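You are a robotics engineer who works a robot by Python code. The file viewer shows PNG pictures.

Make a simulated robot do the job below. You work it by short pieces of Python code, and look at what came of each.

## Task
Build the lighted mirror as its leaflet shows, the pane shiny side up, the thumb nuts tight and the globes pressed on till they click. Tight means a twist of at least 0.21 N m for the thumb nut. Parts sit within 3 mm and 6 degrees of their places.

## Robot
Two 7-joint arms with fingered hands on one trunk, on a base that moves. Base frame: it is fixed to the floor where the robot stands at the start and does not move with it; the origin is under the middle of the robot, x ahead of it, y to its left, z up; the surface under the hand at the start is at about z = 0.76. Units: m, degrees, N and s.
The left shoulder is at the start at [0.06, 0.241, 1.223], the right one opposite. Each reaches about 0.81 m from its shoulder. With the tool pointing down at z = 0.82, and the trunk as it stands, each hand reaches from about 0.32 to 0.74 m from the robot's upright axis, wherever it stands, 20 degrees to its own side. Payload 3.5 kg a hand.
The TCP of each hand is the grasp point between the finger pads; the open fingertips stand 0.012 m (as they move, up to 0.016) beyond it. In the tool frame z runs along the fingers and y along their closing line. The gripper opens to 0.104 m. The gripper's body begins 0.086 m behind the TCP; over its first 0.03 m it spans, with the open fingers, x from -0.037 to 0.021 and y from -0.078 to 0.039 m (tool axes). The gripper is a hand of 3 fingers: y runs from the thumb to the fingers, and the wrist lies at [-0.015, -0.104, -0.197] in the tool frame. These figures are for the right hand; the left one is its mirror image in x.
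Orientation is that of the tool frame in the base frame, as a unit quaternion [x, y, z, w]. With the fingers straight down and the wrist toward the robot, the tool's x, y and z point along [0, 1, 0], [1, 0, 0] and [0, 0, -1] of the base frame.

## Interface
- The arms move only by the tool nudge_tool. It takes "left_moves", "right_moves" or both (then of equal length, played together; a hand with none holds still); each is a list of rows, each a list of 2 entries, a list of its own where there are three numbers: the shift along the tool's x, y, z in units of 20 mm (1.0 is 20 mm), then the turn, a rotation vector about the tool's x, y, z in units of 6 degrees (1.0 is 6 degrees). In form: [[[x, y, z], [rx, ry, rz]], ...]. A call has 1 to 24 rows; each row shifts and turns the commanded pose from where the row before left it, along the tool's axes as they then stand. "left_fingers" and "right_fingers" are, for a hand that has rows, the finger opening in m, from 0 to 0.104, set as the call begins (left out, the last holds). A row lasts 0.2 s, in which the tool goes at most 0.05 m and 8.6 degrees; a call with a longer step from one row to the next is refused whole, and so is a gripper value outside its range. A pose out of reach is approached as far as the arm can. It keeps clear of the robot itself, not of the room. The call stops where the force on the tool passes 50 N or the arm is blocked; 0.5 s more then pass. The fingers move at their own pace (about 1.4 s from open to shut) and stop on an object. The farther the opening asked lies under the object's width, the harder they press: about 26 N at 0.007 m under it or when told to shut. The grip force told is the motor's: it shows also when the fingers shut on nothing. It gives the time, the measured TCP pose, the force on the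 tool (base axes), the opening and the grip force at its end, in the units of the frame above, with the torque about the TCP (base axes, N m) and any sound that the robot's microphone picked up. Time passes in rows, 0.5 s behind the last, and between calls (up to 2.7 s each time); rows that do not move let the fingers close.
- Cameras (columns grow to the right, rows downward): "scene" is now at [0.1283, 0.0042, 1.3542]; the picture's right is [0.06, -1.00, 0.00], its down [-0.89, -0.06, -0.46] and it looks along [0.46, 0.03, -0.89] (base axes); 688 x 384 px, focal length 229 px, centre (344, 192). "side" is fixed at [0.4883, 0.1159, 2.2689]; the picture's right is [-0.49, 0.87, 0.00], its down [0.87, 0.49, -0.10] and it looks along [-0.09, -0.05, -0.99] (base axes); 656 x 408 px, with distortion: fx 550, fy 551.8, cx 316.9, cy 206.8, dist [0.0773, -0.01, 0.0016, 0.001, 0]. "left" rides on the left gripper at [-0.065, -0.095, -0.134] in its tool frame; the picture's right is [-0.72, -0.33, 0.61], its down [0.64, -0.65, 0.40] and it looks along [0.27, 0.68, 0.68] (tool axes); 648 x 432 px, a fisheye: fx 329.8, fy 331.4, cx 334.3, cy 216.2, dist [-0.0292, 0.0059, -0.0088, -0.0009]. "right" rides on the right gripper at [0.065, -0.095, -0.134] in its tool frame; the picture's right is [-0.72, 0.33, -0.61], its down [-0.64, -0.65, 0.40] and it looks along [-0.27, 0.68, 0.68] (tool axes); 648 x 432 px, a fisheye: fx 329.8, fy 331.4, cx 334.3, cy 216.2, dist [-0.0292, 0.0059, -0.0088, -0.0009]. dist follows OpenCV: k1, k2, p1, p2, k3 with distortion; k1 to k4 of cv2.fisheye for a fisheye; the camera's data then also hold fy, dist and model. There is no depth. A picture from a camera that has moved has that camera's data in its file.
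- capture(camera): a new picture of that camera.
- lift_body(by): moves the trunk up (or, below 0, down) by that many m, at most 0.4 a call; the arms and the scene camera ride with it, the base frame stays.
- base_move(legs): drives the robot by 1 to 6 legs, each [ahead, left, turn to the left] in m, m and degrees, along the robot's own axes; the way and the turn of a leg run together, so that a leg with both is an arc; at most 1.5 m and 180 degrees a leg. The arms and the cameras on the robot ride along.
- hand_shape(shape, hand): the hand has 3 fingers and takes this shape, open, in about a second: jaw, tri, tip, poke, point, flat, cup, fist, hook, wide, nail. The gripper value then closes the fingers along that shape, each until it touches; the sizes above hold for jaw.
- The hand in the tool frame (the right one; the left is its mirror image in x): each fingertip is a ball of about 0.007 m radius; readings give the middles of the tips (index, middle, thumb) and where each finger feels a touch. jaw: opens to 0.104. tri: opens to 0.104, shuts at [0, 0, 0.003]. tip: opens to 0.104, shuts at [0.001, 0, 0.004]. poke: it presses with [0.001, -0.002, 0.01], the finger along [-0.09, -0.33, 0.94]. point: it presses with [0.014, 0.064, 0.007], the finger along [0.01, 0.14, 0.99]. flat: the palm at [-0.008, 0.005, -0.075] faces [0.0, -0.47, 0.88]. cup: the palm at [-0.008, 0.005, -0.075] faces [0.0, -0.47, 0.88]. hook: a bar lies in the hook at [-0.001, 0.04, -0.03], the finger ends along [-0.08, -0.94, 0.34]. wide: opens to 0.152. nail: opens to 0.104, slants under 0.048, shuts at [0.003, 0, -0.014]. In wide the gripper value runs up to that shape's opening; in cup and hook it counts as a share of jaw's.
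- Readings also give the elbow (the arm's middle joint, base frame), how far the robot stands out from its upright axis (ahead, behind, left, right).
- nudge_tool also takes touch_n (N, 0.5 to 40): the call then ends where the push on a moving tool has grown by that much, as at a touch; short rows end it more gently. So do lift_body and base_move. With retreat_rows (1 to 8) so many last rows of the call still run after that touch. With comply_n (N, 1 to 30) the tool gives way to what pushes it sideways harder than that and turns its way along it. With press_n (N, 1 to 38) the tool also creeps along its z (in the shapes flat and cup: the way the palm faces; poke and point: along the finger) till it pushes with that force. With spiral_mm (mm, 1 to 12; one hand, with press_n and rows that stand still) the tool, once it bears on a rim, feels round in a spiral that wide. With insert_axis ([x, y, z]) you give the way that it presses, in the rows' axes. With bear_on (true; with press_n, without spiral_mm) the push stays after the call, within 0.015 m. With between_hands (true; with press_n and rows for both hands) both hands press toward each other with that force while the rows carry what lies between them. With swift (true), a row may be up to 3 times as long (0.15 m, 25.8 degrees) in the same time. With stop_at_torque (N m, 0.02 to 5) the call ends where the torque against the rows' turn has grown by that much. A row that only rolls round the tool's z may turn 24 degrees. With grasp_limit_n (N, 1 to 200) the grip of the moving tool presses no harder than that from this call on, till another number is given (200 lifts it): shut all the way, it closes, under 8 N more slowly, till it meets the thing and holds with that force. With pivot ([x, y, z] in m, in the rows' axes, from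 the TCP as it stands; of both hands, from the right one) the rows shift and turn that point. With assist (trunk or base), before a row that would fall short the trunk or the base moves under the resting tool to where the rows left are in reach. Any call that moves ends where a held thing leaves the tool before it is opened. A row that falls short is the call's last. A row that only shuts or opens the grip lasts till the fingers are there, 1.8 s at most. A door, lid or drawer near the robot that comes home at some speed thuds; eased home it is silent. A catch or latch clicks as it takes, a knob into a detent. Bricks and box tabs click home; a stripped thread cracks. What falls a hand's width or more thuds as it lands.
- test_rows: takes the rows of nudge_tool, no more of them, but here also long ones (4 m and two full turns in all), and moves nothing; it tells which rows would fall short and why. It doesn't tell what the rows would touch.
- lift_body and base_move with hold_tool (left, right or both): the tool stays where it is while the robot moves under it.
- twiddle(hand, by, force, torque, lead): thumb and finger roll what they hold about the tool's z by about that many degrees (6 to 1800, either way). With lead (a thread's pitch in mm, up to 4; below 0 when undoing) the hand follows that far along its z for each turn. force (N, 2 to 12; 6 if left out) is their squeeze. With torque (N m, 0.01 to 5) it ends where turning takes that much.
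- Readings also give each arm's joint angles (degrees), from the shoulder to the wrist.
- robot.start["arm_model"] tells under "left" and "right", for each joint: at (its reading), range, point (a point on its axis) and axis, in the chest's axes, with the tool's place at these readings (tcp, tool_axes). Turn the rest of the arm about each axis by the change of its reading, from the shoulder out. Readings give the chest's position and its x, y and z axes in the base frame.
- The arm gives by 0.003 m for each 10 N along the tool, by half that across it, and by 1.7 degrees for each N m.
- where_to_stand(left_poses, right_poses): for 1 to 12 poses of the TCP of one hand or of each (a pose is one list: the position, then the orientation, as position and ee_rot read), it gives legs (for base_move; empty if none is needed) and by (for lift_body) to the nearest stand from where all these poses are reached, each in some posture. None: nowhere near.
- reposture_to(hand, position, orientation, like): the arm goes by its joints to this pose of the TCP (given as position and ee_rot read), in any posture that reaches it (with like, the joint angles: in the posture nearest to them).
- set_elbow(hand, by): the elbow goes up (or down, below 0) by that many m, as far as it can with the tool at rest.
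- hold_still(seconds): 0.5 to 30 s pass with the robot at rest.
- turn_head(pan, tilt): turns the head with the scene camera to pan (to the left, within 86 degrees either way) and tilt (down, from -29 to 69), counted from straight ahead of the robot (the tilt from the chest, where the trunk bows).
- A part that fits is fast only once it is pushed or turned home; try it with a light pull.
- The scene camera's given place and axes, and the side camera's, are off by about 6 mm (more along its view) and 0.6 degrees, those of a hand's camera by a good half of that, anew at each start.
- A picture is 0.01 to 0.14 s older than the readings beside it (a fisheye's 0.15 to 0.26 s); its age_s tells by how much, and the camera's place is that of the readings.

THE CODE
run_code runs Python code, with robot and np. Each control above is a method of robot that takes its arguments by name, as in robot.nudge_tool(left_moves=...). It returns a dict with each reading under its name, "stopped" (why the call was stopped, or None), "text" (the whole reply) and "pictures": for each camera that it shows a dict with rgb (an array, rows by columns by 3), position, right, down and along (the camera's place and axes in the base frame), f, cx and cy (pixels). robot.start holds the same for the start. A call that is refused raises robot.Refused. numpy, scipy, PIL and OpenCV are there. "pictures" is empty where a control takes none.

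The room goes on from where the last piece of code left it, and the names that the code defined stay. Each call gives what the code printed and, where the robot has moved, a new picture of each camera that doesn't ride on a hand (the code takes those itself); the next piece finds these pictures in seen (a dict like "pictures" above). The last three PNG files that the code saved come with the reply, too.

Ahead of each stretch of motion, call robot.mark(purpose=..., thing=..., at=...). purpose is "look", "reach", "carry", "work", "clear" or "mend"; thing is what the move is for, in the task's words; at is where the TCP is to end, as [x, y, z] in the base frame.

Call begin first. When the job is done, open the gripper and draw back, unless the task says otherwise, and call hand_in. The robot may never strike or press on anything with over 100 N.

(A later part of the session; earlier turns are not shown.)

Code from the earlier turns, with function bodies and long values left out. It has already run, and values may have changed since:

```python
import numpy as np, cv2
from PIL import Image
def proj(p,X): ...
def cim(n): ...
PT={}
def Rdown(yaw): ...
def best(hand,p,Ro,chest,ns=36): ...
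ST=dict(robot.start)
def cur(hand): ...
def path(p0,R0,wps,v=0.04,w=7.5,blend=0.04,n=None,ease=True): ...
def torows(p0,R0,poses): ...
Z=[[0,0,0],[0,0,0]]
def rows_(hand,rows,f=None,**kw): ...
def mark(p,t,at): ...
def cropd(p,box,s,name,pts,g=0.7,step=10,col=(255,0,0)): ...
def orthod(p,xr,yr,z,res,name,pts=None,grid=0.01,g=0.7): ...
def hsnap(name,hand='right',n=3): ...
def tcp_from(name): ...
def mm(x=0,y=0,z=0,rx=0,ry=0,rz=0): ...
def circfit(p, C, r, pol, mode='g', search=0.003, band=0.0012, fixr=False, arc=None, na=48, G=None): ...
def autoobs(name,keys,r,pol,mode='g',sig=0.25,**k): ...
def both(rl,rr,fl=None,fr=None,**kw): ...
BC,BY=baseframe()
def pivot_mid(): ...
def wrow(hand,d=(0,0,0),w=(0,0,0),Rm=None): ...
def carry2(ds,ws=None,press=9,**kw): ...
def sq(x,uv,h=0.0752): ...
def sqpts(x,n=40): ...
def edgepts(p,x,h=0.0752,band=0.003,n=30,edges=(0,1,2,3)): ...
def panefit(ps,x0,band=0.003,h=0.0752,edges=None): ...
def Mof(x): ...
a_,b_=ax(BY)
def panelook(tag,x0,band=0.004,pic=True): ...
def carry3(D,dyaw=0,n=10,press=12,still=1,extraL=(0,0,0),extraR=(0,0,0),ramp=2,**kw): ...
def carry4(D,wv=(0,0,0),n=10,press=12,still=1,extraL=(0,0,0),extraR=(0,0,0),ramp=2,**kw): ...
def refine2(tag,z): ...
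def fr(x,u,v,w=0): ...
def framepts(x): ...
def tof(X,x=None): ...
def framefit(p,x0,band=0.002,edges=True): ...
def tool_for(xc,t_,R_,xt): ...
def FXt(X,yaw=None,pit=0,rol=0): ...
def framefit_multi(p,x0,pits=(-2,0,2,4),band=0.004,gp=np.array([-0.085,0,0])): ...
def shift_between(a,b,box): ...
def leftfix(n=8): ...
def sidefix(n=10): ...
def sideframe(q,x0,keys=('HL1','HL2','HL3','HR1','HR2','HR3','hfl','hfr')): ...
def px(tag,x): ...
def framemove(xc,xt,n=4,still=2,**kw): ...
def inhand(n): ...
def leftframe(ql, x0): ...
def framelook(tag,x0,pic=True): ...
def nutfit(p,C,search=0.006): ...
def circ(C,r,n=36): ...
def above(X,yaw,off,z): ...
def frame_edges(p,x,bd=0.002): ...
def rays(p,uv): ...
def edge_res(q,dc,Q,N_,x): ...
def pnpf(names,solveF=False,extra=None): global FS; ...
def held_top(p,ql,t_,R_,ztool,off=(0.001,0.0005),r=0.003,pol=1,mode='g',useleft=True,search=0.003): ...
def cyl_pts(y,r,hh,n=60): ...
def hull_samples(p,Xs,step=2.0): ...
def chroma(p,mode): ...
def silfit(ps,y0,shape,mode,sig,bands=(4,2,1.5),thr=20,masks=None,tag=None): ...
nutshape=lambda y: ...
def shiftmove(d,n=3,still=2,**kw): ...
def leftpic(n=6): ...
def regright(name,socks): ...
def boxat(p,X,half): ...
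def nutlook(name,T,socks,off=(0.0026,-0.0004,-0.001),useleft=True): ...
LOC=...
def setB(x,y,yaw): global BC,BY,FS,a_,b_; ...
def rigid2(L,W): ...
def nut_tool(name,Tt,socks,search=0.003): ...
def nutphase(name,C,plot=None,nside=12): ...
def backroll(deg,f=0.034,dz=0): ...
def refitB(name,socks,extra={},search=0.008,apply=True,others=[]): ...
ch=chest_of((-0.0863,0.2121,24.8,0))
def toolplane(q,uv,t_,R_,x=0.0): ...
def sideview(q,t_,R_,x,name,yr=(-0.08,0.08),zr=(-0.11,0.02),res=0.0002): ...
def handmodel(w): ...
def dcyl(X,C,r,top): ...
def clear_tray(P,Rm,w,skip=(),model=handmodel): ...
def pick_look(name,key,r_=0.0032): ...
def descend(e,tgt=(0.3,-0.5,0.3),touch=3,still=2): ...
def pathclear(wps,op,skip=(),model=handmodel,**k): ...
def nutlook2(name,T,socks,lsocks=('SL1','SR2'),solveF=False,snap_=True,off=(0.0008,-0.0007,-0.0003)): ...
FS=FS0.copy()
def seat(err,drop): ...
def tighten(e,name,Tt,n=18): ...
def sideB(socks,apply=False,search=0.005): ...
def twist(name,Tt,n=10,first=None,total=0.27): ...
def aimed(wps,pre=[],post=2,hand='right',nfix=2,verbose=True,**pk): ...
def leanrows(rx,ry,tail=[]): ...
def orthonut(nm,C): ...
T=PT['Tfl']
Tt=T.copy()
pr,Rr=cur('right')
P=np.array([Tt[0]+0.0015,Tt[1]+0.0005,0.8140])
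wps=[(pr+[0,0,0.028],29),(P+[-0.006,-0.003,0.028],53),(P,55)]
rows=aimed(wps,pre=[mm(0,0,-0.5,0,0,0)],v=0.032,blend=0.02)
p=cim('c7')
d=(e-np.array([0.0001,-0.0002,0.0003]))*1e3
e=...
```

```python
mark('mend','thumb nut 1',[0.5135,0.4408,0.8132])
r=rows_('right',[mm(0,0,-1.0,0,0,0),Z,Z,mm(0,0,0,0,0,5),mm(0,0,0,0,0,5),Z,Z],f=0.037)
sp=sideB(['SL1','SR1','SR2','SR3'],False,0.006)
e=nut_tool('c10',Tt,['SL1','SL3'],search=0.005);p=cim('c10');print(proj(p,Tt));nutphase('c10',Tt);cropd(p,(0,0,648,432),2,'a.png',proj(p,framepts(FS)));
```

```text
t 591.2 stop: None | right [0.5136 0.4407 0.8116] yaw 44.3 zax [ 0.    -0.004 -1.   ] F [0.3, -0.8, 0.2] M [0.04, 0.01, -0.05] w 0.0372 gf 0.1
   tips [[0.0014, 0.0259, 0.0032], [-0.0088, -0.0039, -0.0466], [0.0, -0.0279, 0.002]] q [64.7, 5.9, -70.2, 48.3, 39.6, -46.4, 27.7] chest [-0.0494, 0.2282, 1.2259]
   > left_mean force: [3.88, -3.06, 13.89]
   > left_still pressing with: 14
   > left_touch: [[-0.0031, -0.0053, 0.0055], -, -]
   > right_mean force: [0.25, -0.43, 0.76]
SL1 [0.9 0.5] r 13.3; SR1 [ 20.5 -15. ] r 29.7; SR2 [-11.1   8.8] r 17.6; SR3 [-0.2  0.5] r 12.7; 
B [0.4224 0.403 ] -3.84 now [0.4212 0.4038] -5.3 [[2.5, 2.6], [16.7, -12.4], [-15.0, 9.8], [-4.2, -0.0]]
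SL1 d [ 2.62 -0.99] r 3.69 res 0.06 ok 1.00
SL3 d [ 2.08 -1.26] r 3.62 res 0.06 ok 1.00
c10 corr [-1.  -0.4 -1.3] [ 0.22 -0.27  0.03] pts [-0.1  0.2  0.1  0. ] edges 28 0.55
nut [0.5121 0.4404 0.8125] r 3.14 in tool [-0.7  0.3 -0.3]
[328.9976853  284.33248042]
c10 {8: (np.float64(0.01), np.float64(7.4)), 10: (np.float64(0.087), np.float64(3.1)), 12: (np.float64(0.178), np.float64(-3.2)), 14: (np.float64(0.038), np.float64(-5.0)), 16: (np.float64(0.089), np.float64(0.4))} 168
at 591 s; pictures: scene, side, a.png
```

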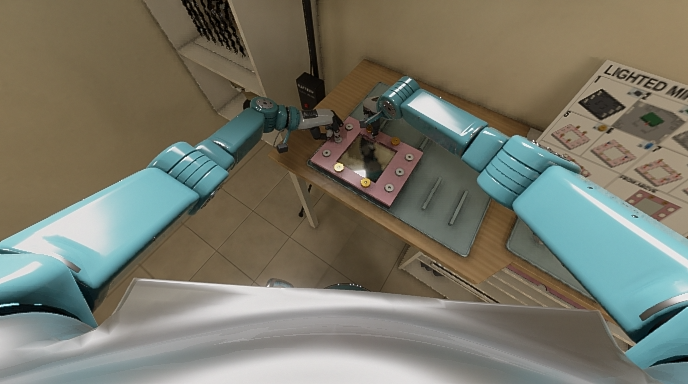

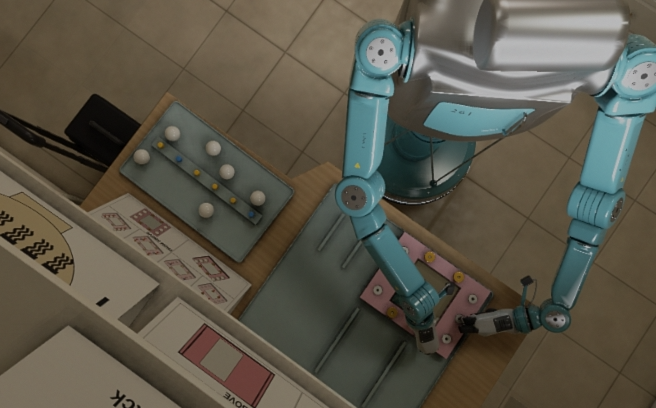

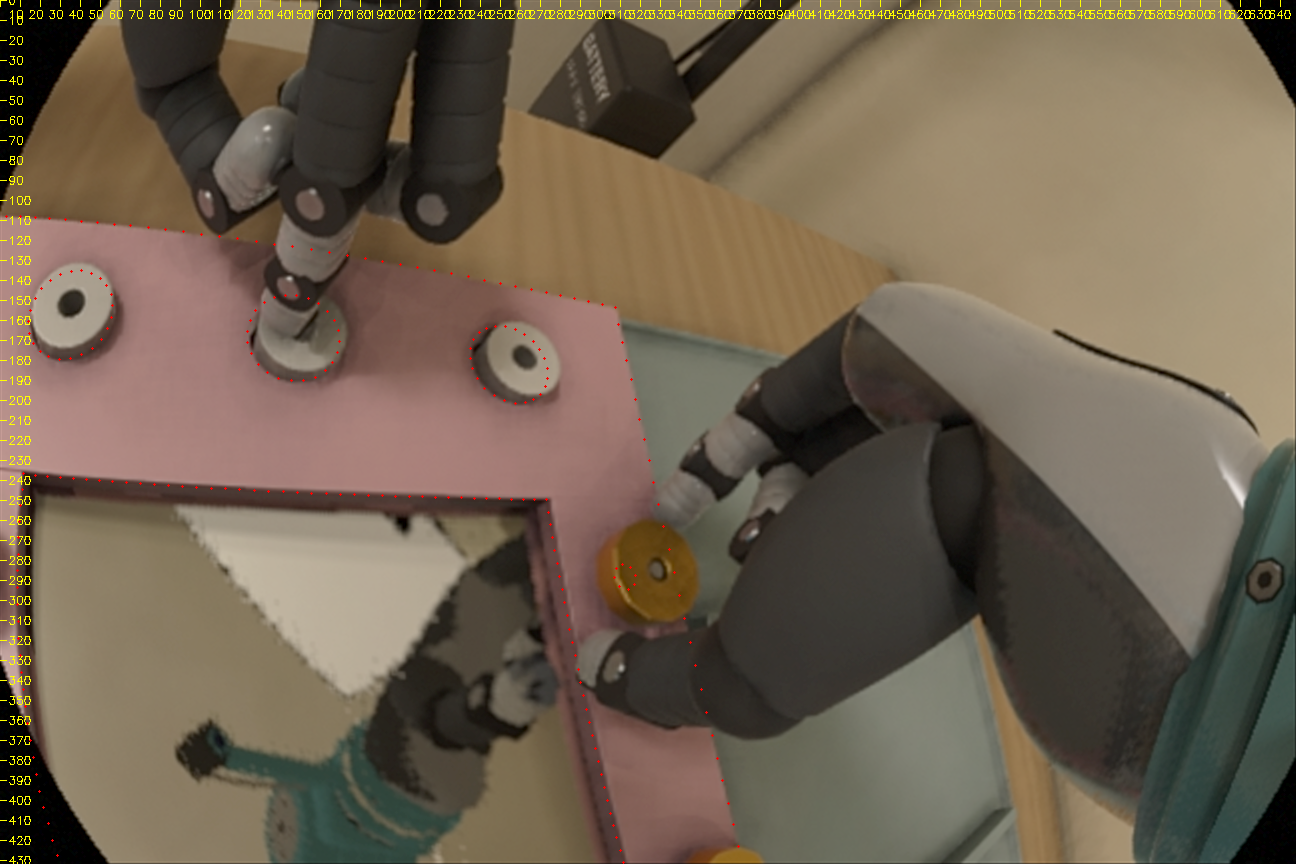

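```python
mark('work','thumb nut 1, for more margin',cur('right')[0].tolist())
r=twist('c11',Tt,n=12,first=mm(-0.9,0.3,-0.5,0,0,0),total=0.25)
Image.fromarray(np.concatenate([orthonut(n,Tt) for n in ('c10','c110','c11')],1)).save('b.png')
```

```text
t 592.4 stop: None | right [0.514  0.4387 0.8114] yaw 44.3 zax [-0.    -0.006 -1.   ] F [1.4, 0.7, 0.4] M [0.01, -0.04, -0.01] w 0.022 gf 26.7
   tips [[0.0002, 0.0193, 0.0039], [-0.0098, -0.0034, -0.0479], [0.0013, -0.0167, 0.0032]] q [64.8, 6.0, -70.1, 48.2, 39.9, -46.4, 27.4] chest [-0.0492, 0.2284, 1.2259]
   > left_mean force: [3.88, -3.71, 13.92]
   > left_still pressing with: 14
   > left_touch: [[-0.0025, -0.0052, 0.0061], -, -]
   > right_mean force: [0.73, 0.63, 0.03]
   > right_touch: [[0.0013, 0.015, 0.0042], -, [0.0002, -0.0117, 0.0025]]
F tool [-0.5  1.5 -0.4] M0 -0.01
c110 {8: (np.float64(0.155), np.float64(-8.5)), 10: (np.float64(0.116), np.float64(-11.1)), 12: (np.float64(0.167), np.float64(-3.3)), 14: (np.float64(0.036), np.float64(-9.9)), 16: (np.float64(0.067), np.float64(0.6))} 171
[326.09759464 282.68643753]
t 596.0 stop: stopped in row 12 (right hand): the torque grew by the amount asked; the commanded pose is now the measured one | right [0.5132 0.4391 0.8123] yaw 21.5 zax [ 0.001 -0.003 -1.   ] F [1.5, -0.1, 1.1] M [0.01, -0.06, 0.24] w 0.019 gf 26.0
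   tips [[0.0013, 0.0184, 0.0041], [-0.0086, -0.0026, -0.0584], [-0.0023, -0.0155, 0.0025]] q [64.4, 1.2, -70.9, 47.1, 23.4, -57.2, 58.0] chest [-0.0496, 0.2291, 1.2268]
   > left_still pressing with: 14
   > left_touch: [[-0.003, -0.0055, 0.0056], -, -]
   > right_touch: [[0.0003, 0.0141, 0.0039], -, [-0.0013, -0.0114, 0.0018]]
   > stopped in row 12 (right hand): the torque grew by the amount asked; the commanded pose is now the measured one
F tool [-0.6  1.4 -1.1]
c11 {8: (np.float64(0.078), np.float64(14.9)), 10: (np.float64(0.126), np.float64(-3.0)), 12: (np.float64(0.091), np.float64(-6.5)), 14: (np.float64(0.092), np.float64(7.8)), 16: (np.float64(0.022), np.float64(-2.5))} 131
[325.90852718 284.04249212]
at 596 s; pictures: scene, side, a.png, b.png
```

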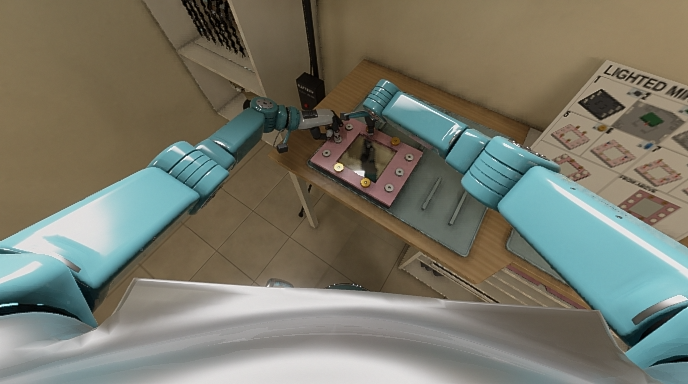

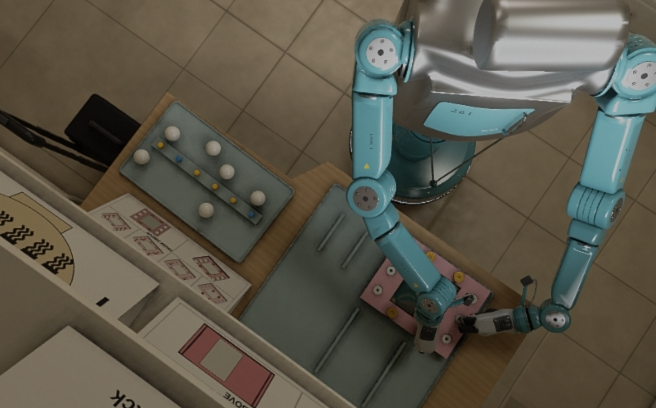

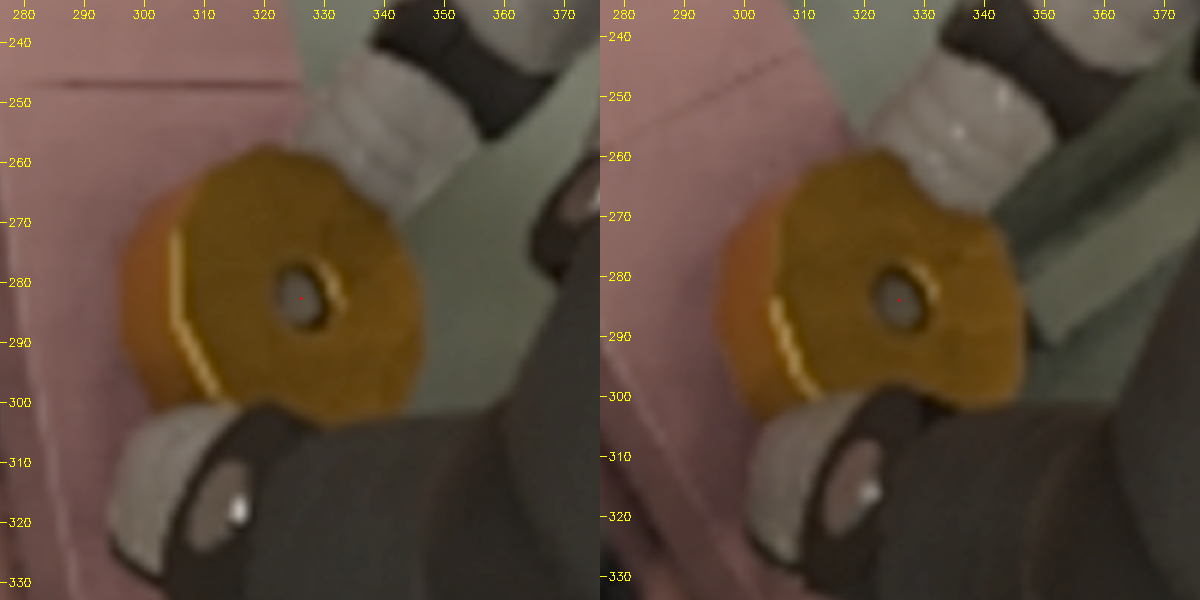

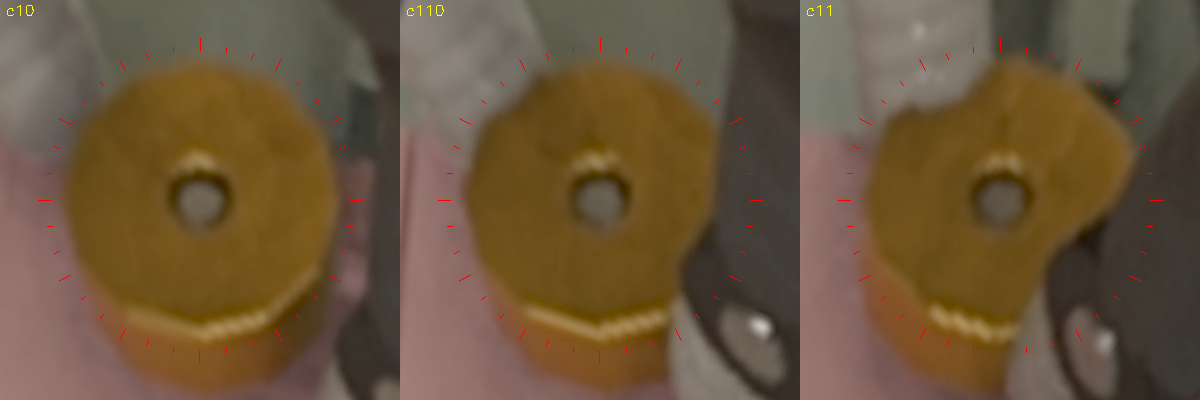

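```python
r=rows_('right',[mm(0,0,0,0,0,1.5)]*5,stop_at_torque=0.08)
p=hsnap('c12',n=5);C=nutphase('c12',Tt);Image.fromarray(np.concatenate([orthonut(n,Tt) for n in ('c10','c11','c12')],1)).save('b.png')
```

```text
t 597.5 stop: stopped in row 3 (right hand): the torque grew by the amount asked; the commanded pose is now the measured one | right [0.513  0.4387 0.8125] yaw 18.6 zax [ 0.003  0.    -1.   ] F [2.4, 1.7, 0.5] M [0.02, 0.01, 0.35] w 0.019 gf 25.8
   tips [[0.0013, 0.0184, 0.0041], [-0.0086, -0.0026, -0.0584], [0.0004, -0.0173, 0.003]] q [64.2, 0.5, -70.7, 46.7, 21.7, -58.9, 61.3] chest [-0.0495, 0.2293, 1.2268]
   > left_still pressing with: 14
   > left_touch: [[-0.0023, -0.0053, 0.0063], -, -]
   > right_touch: [[0.0005, 0.0138, 0.0043], -, [0.0017, -0.0114, 0.002]]
   > stopped in row 3 (right hand): the torque grew by the amount asked; the commanded pose is now the measured one
c12 {8: (np.float64(0.042), np.float64(16.1)), 10: (np.float64(0.103), np.float64(5.7)), 12: (np.float64(0.157), np.float64(-6.5)), 14: (np.float64(0.048), np.float64(6.6)), 16: (np.float64(0.023), np.float64(-6.5))} 125
at 597 s; pictures: scene, side, b.png
```

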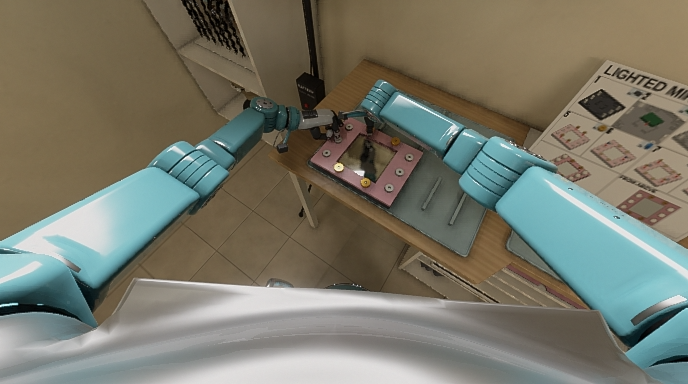

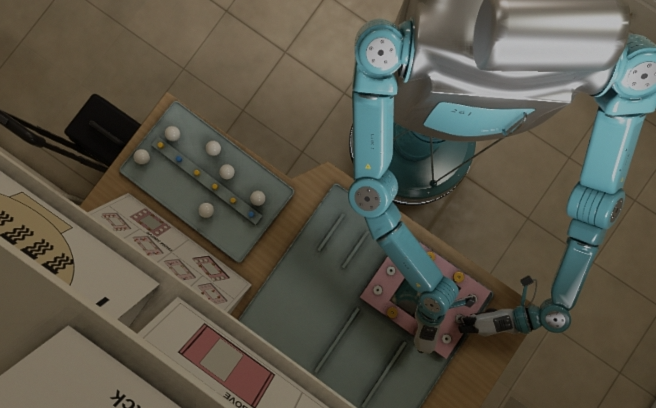

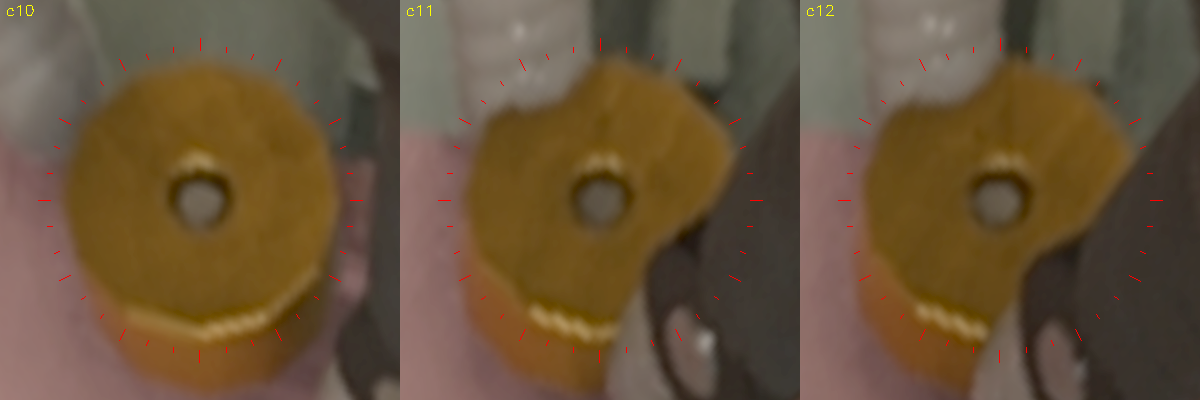

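```python
sp=sidefix(15)
def globefit(p,k,search=True):
    C=PT[k].copy();shape=lambda y:y[:3]+0.021*SPH
    return silfit([p],C,shape,'w',[.004,.004,.0003],bands=(4,2),thr=15)[0]
i_=np.arange(400)+0.5;ph=np.arccos(1-2*i_/400);th=np.pi*(1+5**.5)*i_;SPH=np.c_[np.cos(th)*np.sin(ph),np.sin(th)*np.sin(ph),np.cos(ph)]
for k in ['G1','G2','G3','G4','G5','G6']: print(k,np.round((globefit(sp,k)-PT[k])*1e3,1),end='; ')
print()
for k in ['B1','Y1','Y2','Y3','B2','Y4']:
    P=PT[k].copy();P[2]=0.7905;o=[]
    for yw in (-75,-60,-45,-30,-15,0,15,30,45):
        b=best('right',P,Rdown(yw),ch);c=clear_tray(P,Rdown(yw),0.028,[k]);c=[x for x in c if x[1]!='rack'][0];o.append('%d:%s/%.0f'%(yw,b and int(b[0]),c[0]))
    print(k,o)
orthod(sp,(0.32,0.60),(-0.48,-0.05),0.789,0.0004,'a.png',np.concatenate([circ(PT[k],0.021) for k in ['G1','G2','G3','G4','G5','G6']]),grid=0.05)
cropd(cim('sc_m'),(620,125,688,200),10,'b.png',np.zeros((0,2)));
```

```text
G1 [ 0.3 -0.4 -0. ]; G2 [-0.  -0.3 -0. ]; G3 [-0.1 -0.6 -0. ]; G4 [-0.1 -0.2 -0. ]; G5 [-0.2 -0.  -0. ]; G6 [-0.7  0.1 -0. ]; 
B1 ['-75:28/22', '-60:36/16', '-45:37/10', '-30:35/3', '-15:36/-2', '0:38/-6', '15:42/-7', '30:48/-3', '45:52/3']
Y1 ['-75:33/13', '-60:42/10', '-45:39/11', '-30:38/15', '-15:40/21', '0:43/28', '15:48/27', '30:50/23', '45:50/22']
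Y2 ['-75:39/18', '-60:45/12', '-45:43/5', '-30:44/-0', '-15:46/-4', '0:50/-3', '15:50/0', '30:50/6', '45:49/13']
Y3 ['-75:45/23', '-60:44/23', '-45:48/24', '-30:51/26', '-15:51/22', '0:50/22', '15:51/24', '30:48/29', '45:47/28']
B2 ['-75:42/23', '-60:47/29', '-45:53/36', '-30:53/39', '-15:54/34', '0:54/27', '15:50/21', '30:38/16', '45:None/14']
Y4 ['-75:56/10', '-60:54/4', '-45:56/-3', '-30:58/-8', '-15:55/-10', '0:42/-8', '15:None/-3', '30:None/3', '45:None/9']
at 597 s; pictures: a.png, b.png
```

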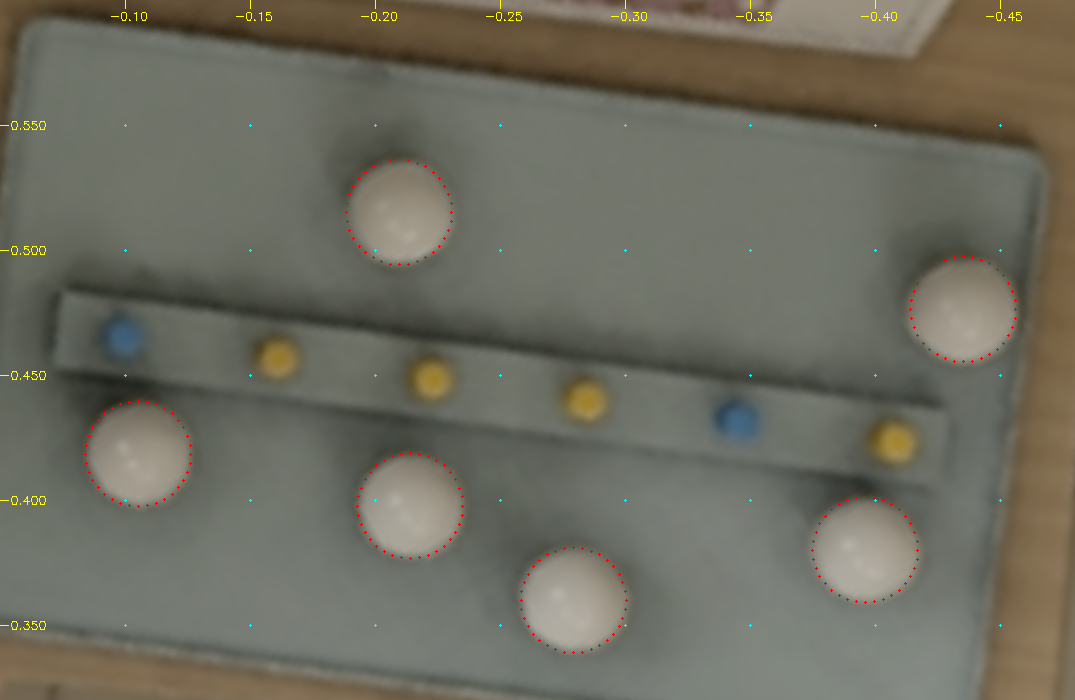

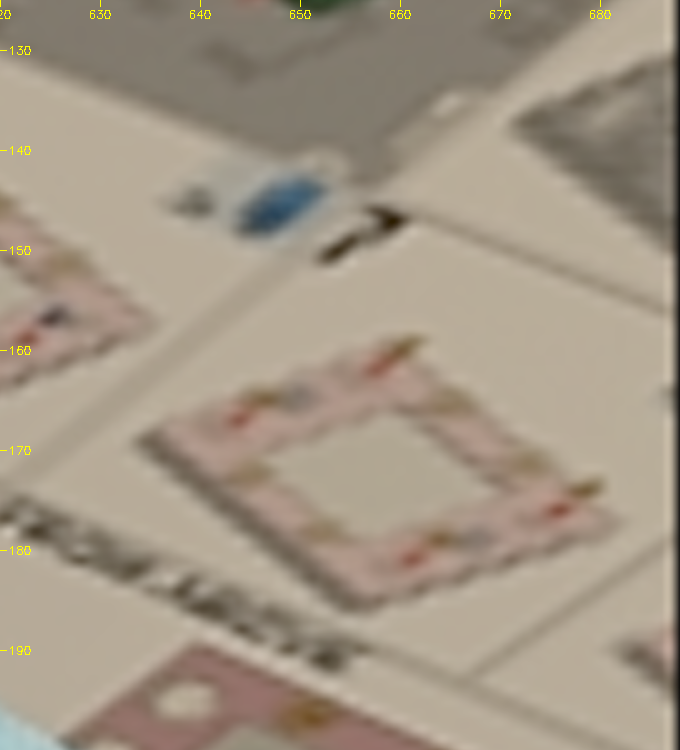

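```python
pr,Rr=cur('right');pl,Rl=cur('left');PB=PT['B1'].copy();PB[2]=0.812
wps=[(pr+[0,0,0.04],20),(np.array([0.49,0.2,0.862]),-12),(PB+[0.002,0.012,0.045],-45),(PB,-48)]
pk=dict(v=0.045,w=8.3,blend=0.03)
print(pathclear(wps,0.028,**pk))
rr=aimed(wps,pre=[mm(0,0,-0.5,0,0,0)],**pk);n=len(rr);print(n)
PLp=pl+0.10*b_+[0,0,0.038]
rl=[Z,Z]+torows(pl,Rl,path(pl,Rl,[(pl+[0,0,0.03],Rl),(PLp,Rl)],blend=0.02,n=8));rl+=[Z]*(n-len(rl))
print(robot.test_rows(left_moves=rl,right_moves=rr)['text'])
mark('reach','blue LED 1',PB.tolist())
r=both(rl,rr,fr=0.028)
p=hsnap('b1a',n=5);cropd(p,boxat(p,PT['B1'],80),6,'a.png',proj(p,np.r_[circ(PT['B1'],0.007),[PT['B1']]]))
q=hsnap('L2','left',8);cropd(q,(0,0,648,432),2,'b.png',proj(q,framepts(FS)));
```

```text
((14.3, 'B1', 'ix'), [0.466, -0.098, 0.812])
every row is in reach | aim error [-4.9  1.8  3.2]
19
left hand would fall short: row 7, 8, 9, 10 (row 7: the arm is stretched; short by 0.009 m and 0.0 degrees; the last pose is in reach with the trunk moved by -0.15 m; with assist the robot looks for a place from which the rows are in reach)
left fingertips at the last pose, as now bent (base frame): [[0.434, 0.617, 0.839], [0.43, 0.643, 0.88], [0.422, 0.629, 0.876]]
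right fingertips at the last pose, as now bent (base frame): [[0.479, -0.111, 0.807], [0.458, -0.103, 0.87], [0.455, -0.085, 0.808]]
left [0.4336 0.5649 0.8371] yaw -42.2 zax [ 0.281 -0.385 -0.879] F [-0.1, 0.3, -0.4] M [-0.01, -0.01, 0.02] w 0.0 tips [[-0.0022, 0.0013, 0.003], [0.0082, -0.0049, -0.0476], [-0.0058, -0.0027, -0.0411]] q [66.7, 6.8, -39.8, 7.0, 113.5, -66.5, -101.8]
t 600.2 stop: None | right [0.4943 0.2539 0.8604] yaw -5.8 zax [-0.001 -0.001 -1.   ] F [-0.1, 0.1, -0.2] M [0.05, 0.0, -0.02] w 0.0307 gf 0.1
   tips [[-0.0003, 0.0209, 0.0041], [-0.0075, -0.0036, -0.0465], [-0.0005, -0.0219, 0.0031]] q [54.3, 31.8, -63.7, 96.7, 18.7, -91.0, 83.6] chest [-0.048, 0.2286, 1.2272]
   > left hand out of reach, approached as far as the arm can: row 7 (row 7: the arm is stretched; short by 0.012 m and 0.0 degrees)
at 600 s; pictures: scene, side, a.png, b.png
```

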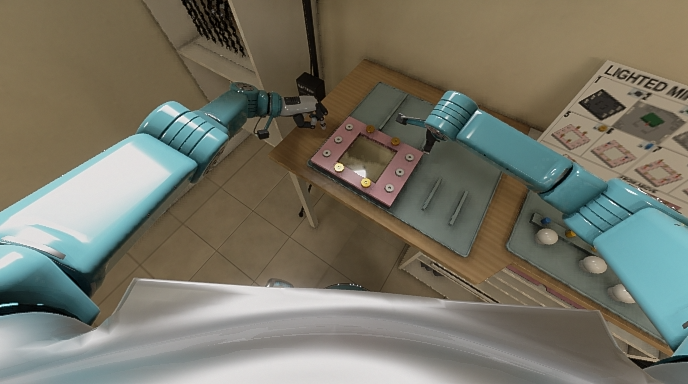

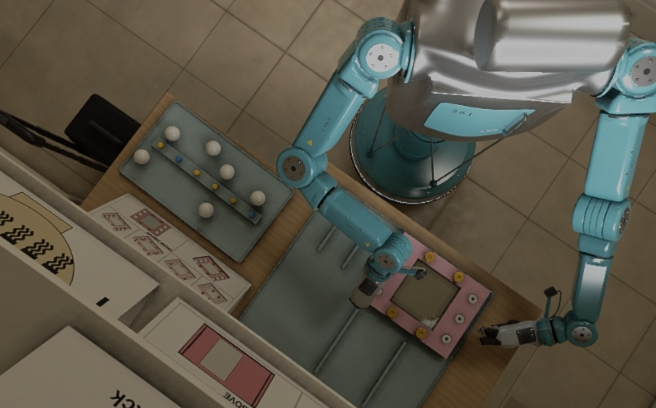

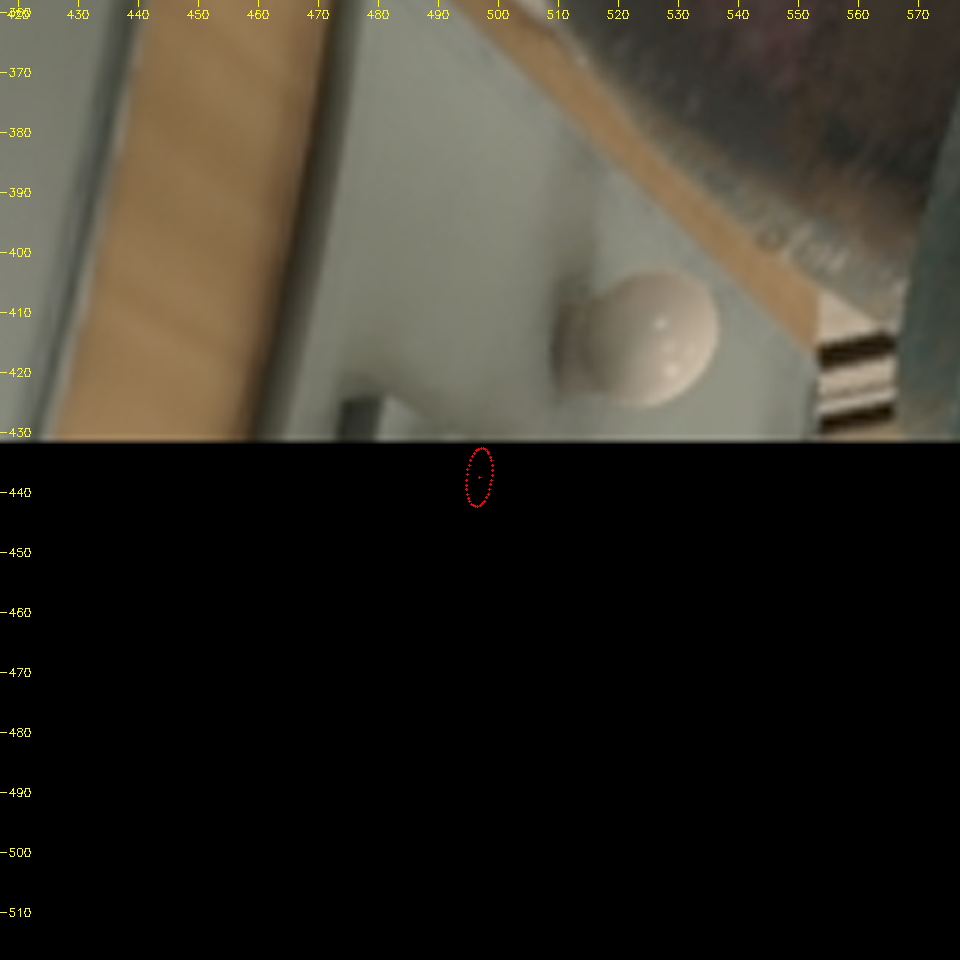

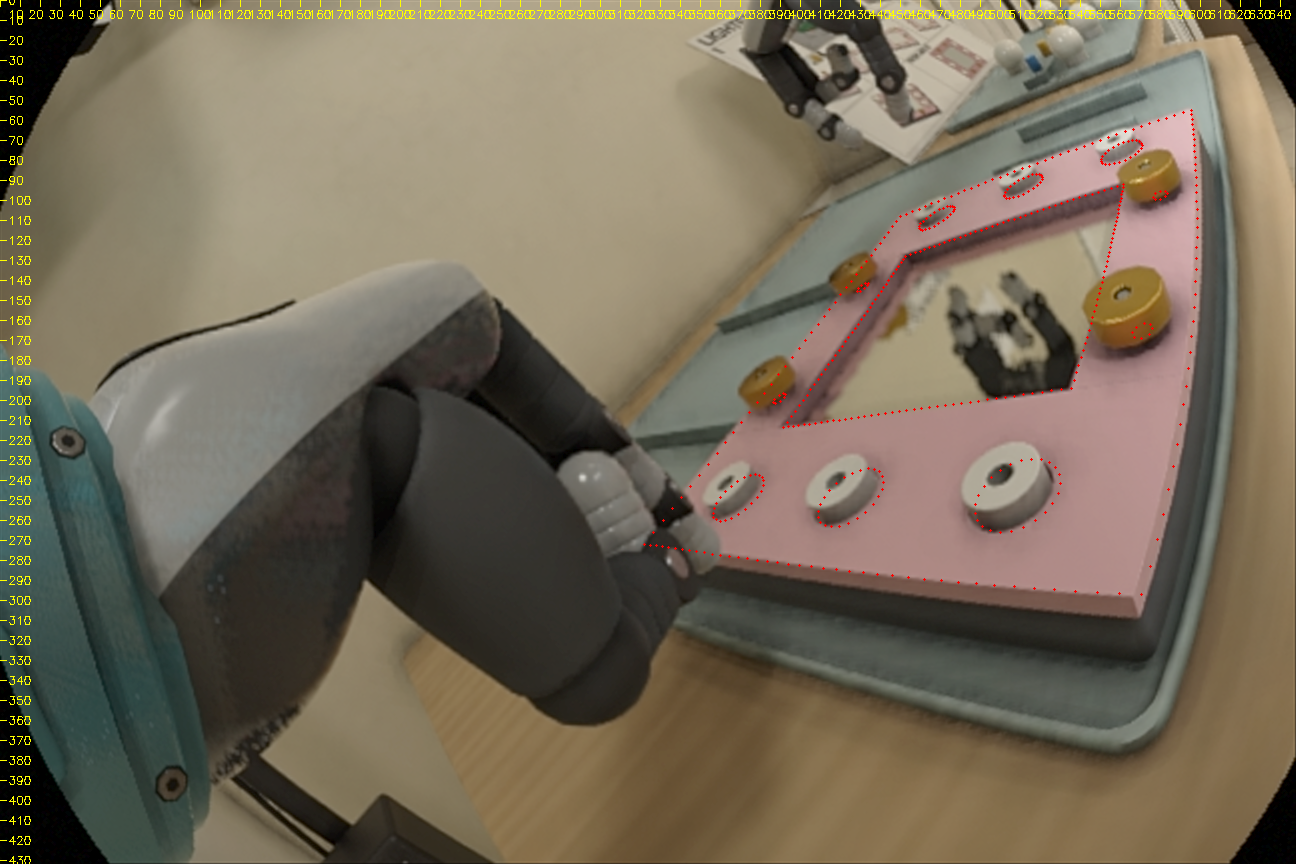

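```python
pr,Rr=cur('right');pl,Rl=cur('left')
wps=[(PB+[0.002,0.012,0.045],-45),(PB,-48)]
rr=aimed(wps,**pk);n=len(rr);print(n)
PLp=np.array([0.408,0.615,0.868])
rl=torows(pl,Rl,path(pl,Rl,[(PLp,Rl)],n=6));rl+=[Z]*(n-len(rl))
t=robot.test_rows(left_moves=rl,right_moves=rr)['text'];print(t);assert t.startswith('every')
mark('reach','blue LED 1',PB.tolist())
r=both(rl,rr,fr=0.028)
p=hsnap('b1a',n=5);cropd(p,boxat(p,PT['B1'],80),6,'a.png',proj(p,np.r_[circ(PT['B1'],0.007),[PT['B1']]]))
q=hsnap('L2','left',8);cropd(q,(0,0,648,432),2,'b.png',proj(q,framepts(FS)));
```

```text
every row is in reach | aim error [-1.2 -2.   2.2]
13
every row is in reach
left fingertips at the last pose, as now bent (base frame): [[0.407, 0.613, 0.867], [0.398, 0.643, 0.907], [0.39, 0.629, 0.904]]
right fingertips at the last pose, as now bent (base frame): [[0.48, -0.114, 0.808], [0.457, -0.101, 0.859], [0.451, -0.082, 0.808]]
left [0.4066 0.6146 0.8676] yaw -42.3 zax [ 0.283 -0.385 -0.879] F [-0.1, 0.4, 0.4] M [0.01, 0.0, 0.01] w 0.0 tips [[-0.0022, 0.0013, 0.003], [0.0082, -0.0049, -0.0476], [-0.0058, -0.0027, -0.0411]] q [59.6, 20.2, -37.9, 31.9, 110.0, -67.7, -88.1]
t 603.5 stop: None | right [ 0.4683 -0.0976  0.812 ] yaw -48.1 zax [ 0.  0. -1.] F [0.8, 0.4, 0.8] M [-0.03, 0.0, -0.02] w 0.0307 gf 0.0
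   tips [[-0.0003, 0.0209, 0.0041], [-0.0075, -0.0036, -0.0465], [-0.0005, -0.0219, 0.0031]] q [26.3, 76.3, -53.8, 108.3, 28.6, -78.0, 117.6] chest [-0.0489, 0.2293, 1.2278]
   > left_mean force: [0.18, 0.48, -0.05]
   > right_mean force: [0.08, 0.2, -0.06]
at 604 s; pictures: scene, side, a.png, b.png
```

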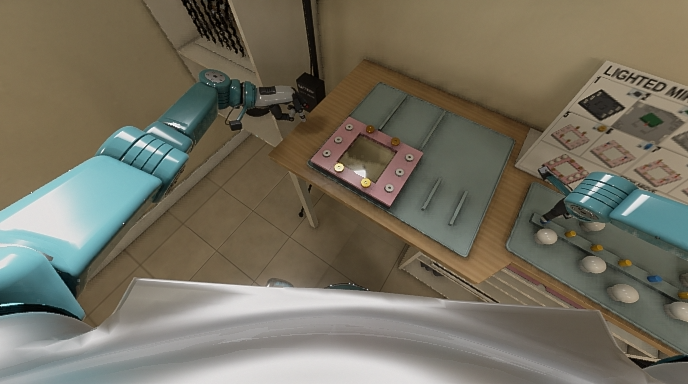

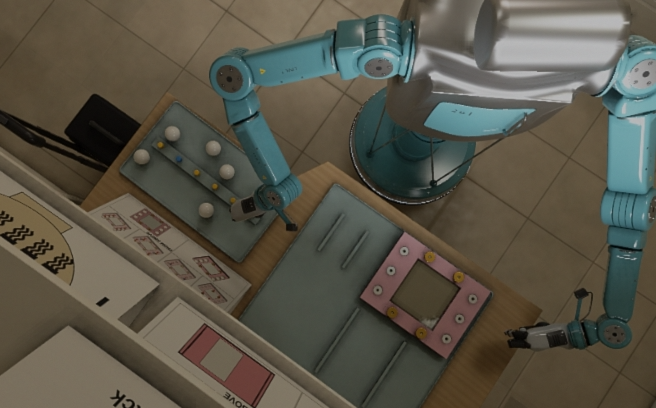

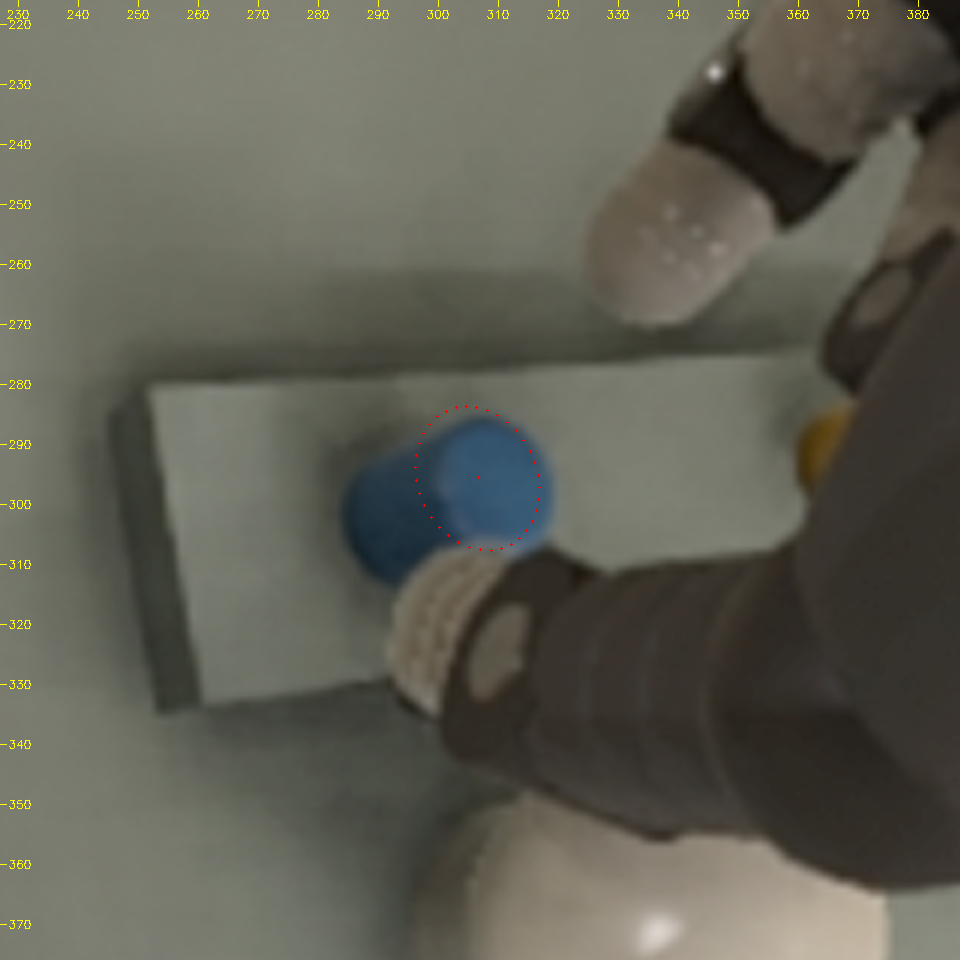

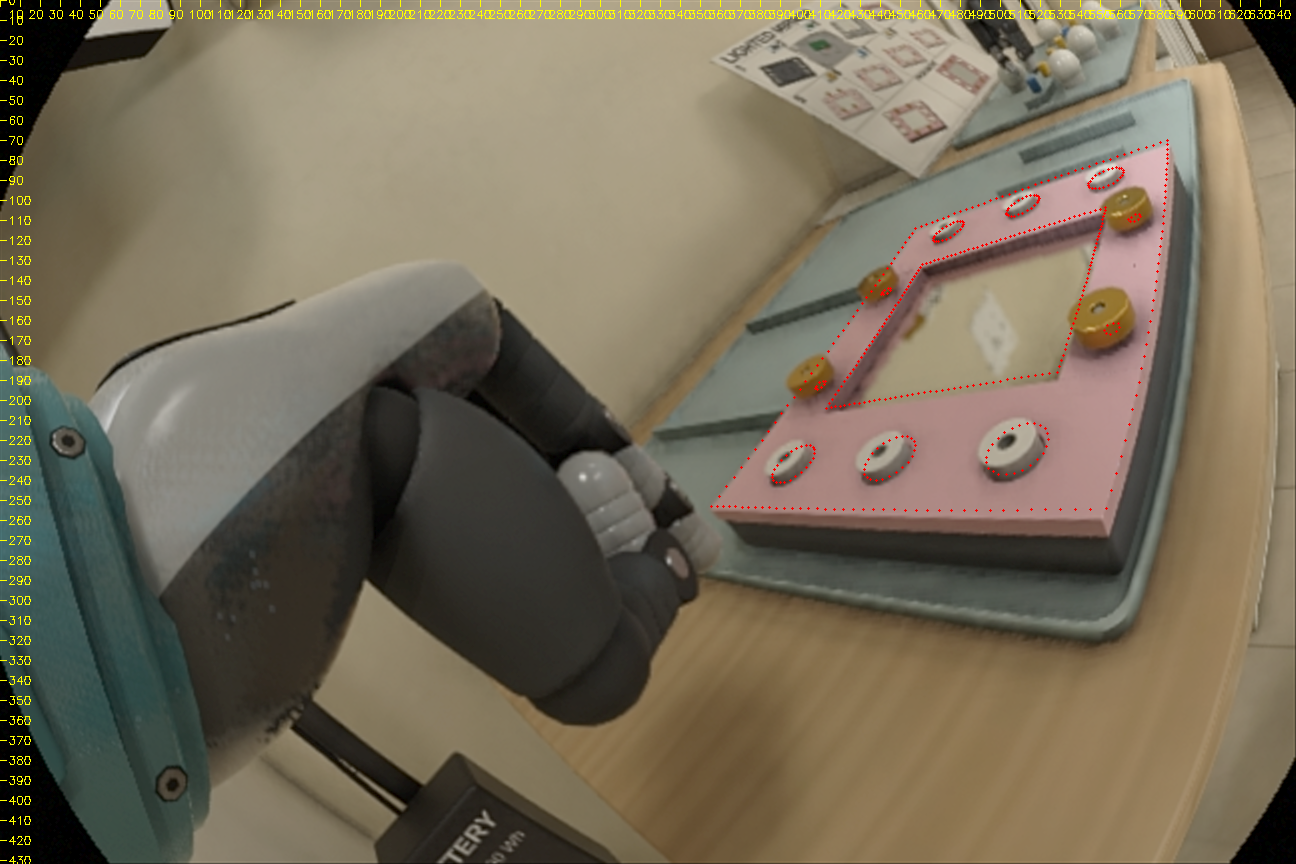

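```python
print(cur('right')[0],cur('left')[0],ST['time_s'])
sp=sidefix(15);W=[];L=[]
for k in ['SL1','SL2','SL3','SR1','SR2','SR3']:
    o=circfit(sp,PT[k],0.0112,-1,mode='b',search=0.003,band=0.002,fixr=True);W.append(o[0]);L.append(LOC[k]);print(k,np.round((o[0]-PT[k])[:2]*1e3,1),end='; ')
print('\n',rigid2(L,W),BC,BY)
autoobs('L2',['SL1','SL2','SL3','SR1','SR2'],0.0037,1,search=0.004);pnpf(['L2'])
p=cim('b1a');t_,R_=tcp_from('b1a')
ledshape=lambda y:cyl_pts(y,y[5],y[6])
y,sd_,Es=silfit([p],np.r_[PT['B1']+[0.0003,-0.0015,0],0,0,0.0068,0.016],ledshape,'b',[.003,.003,.0003,1,1,.0005,.001],thr=12)
print(np.round(y,4),'tool',np.round(R_.T@(y[:3]-t_)*1e3,1))
cropd(p,boxat(p,y[:3],40),10,'a.png',np.r_[proj(p,ledshape(y)),Es[0]]);
```

```text
[ 0.4683 -0.0976  0.812 ] [0.4066 0.6146 0.8676] 603.5
SL1 [-1.  -0.9]; SL2 [ 1.9 -1.2]; SL3 [-1. -1.]; SR1 [1.1 1.7]; SR2 [0.1 2.1]; SR3 [-2.  0.]; 
 (array([0.42103915, 0.40392721]), np.float64(-5.484154989564693), array([[-1.2, -1.2],
       [ 1.7, -1.2],
       [-1.2, -0.9],
       [ 1.6,  1.3],
       [ 0.6,  2. ],
       [-1.5,  0. ]])) [0.4212     0.4038     0.80607644] -5.3
SL1 d [-0.26  4.03] r 3.45 res 0.06 ok 1.00
SL2 d [-0.81  3.62] r 3.14 res 0.12 ok 1.00
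SL3 d [-0.92  3.21] r 3.37 res 0.31 ok 1.00
SR1 d [-0.95  6.63] r 3.12 res 0.29 ok 1.00
SR2 d [-1.88  5.56] r 3.07 res 0.28 ok 1.00
L2 corr [ 1.2 -2.7  0.5] [-0.11 -0.06 -0.19] pts [ 0.3 -0.   0.   0.1  0.1  0.2  0.2  0.1 -0.2  0.4] edges 37 0.49
[ 0.4646 -0.0996  0.7921  0.0354  0.1221  0.0067  0.0162] tool [-3.5  0.2 21.4]
at 604 s; pictures: a.png
```

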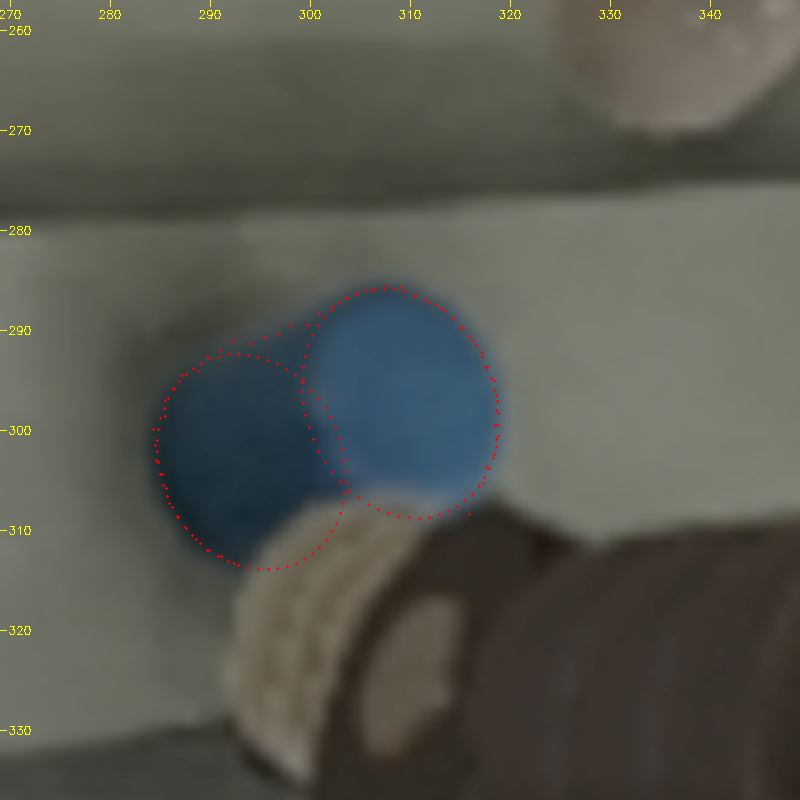

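```python
def led_look(name,key,guess=None,save=True):
    p=hsnap(name,n=5);t_,R_=tcp_from(name);mode='b' if key[0]=='B' else 'y'
    C=PT[key].copy() if guess is None else t_+R_@np.array(guess)
    if guess is not None: C=p['position']+(C-p['position'])*(PT[key][2]-p['position'][2])/(C[2]-p['position'][2])
    y,sd_,Es=silfit([p],np.r_[C,0,0,0.0067,0.016],ledshape,mode,[.003,.003,.0002,1,1,.0002,.0005],bands=(6,3,1.5),thr=12)
    e=R_.T@(y[:3]-t_);print(key,np.round(y,4),'tool',np.round(e*1e3,1),'n',len(Es[0]))
    if save: cropd(p,boxat(p,y[:3],60),7,'a.png',proj(p,ledshape(y)))
    return e
e=R_.T@(y[:3]-t_)
mark('reach','blue LED 1',[0.4655,-0.0998,0.790])
r=descend(e,tgt=(0.1,-0.3,-1.6),touch=2.5)
e=led_look('b1b','B1',guess=(0,0,-0.0015))
```

```text
t 605.0 stop: None | right [ 0.4631 -0.1008  0.789 ] yaw -48.1 zax [-0.002 -0.001 -1.   ] F [0.8, 0.7, -0.5] M [-0.03, 0.01, 0.03] w 0.0307 gf 0.1
   tips [[-0.0003, 0.0209, 0.0041], [-0.0075, -0.0036, -0.0465], [-0.0005, -0.0219, 0.0031]] q [24.7, 74.0, -54.8, 105.4, 26.0, -75.9, 118.7] chest [-0.0489, 0.2293, 1.2278]
   > left_mean force: [-0.07, 0.1, 0.3]
   > right_mean force: [0.09, 0.07, -0.39]
B1 [ 0.4646 -0.0986  0.7921  0.27   -0.4571  0.0066  0.0164] tool [ 1.7 -0.3 -4.2] n 67
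at 605 s; pictures: scene, side, a.png
```

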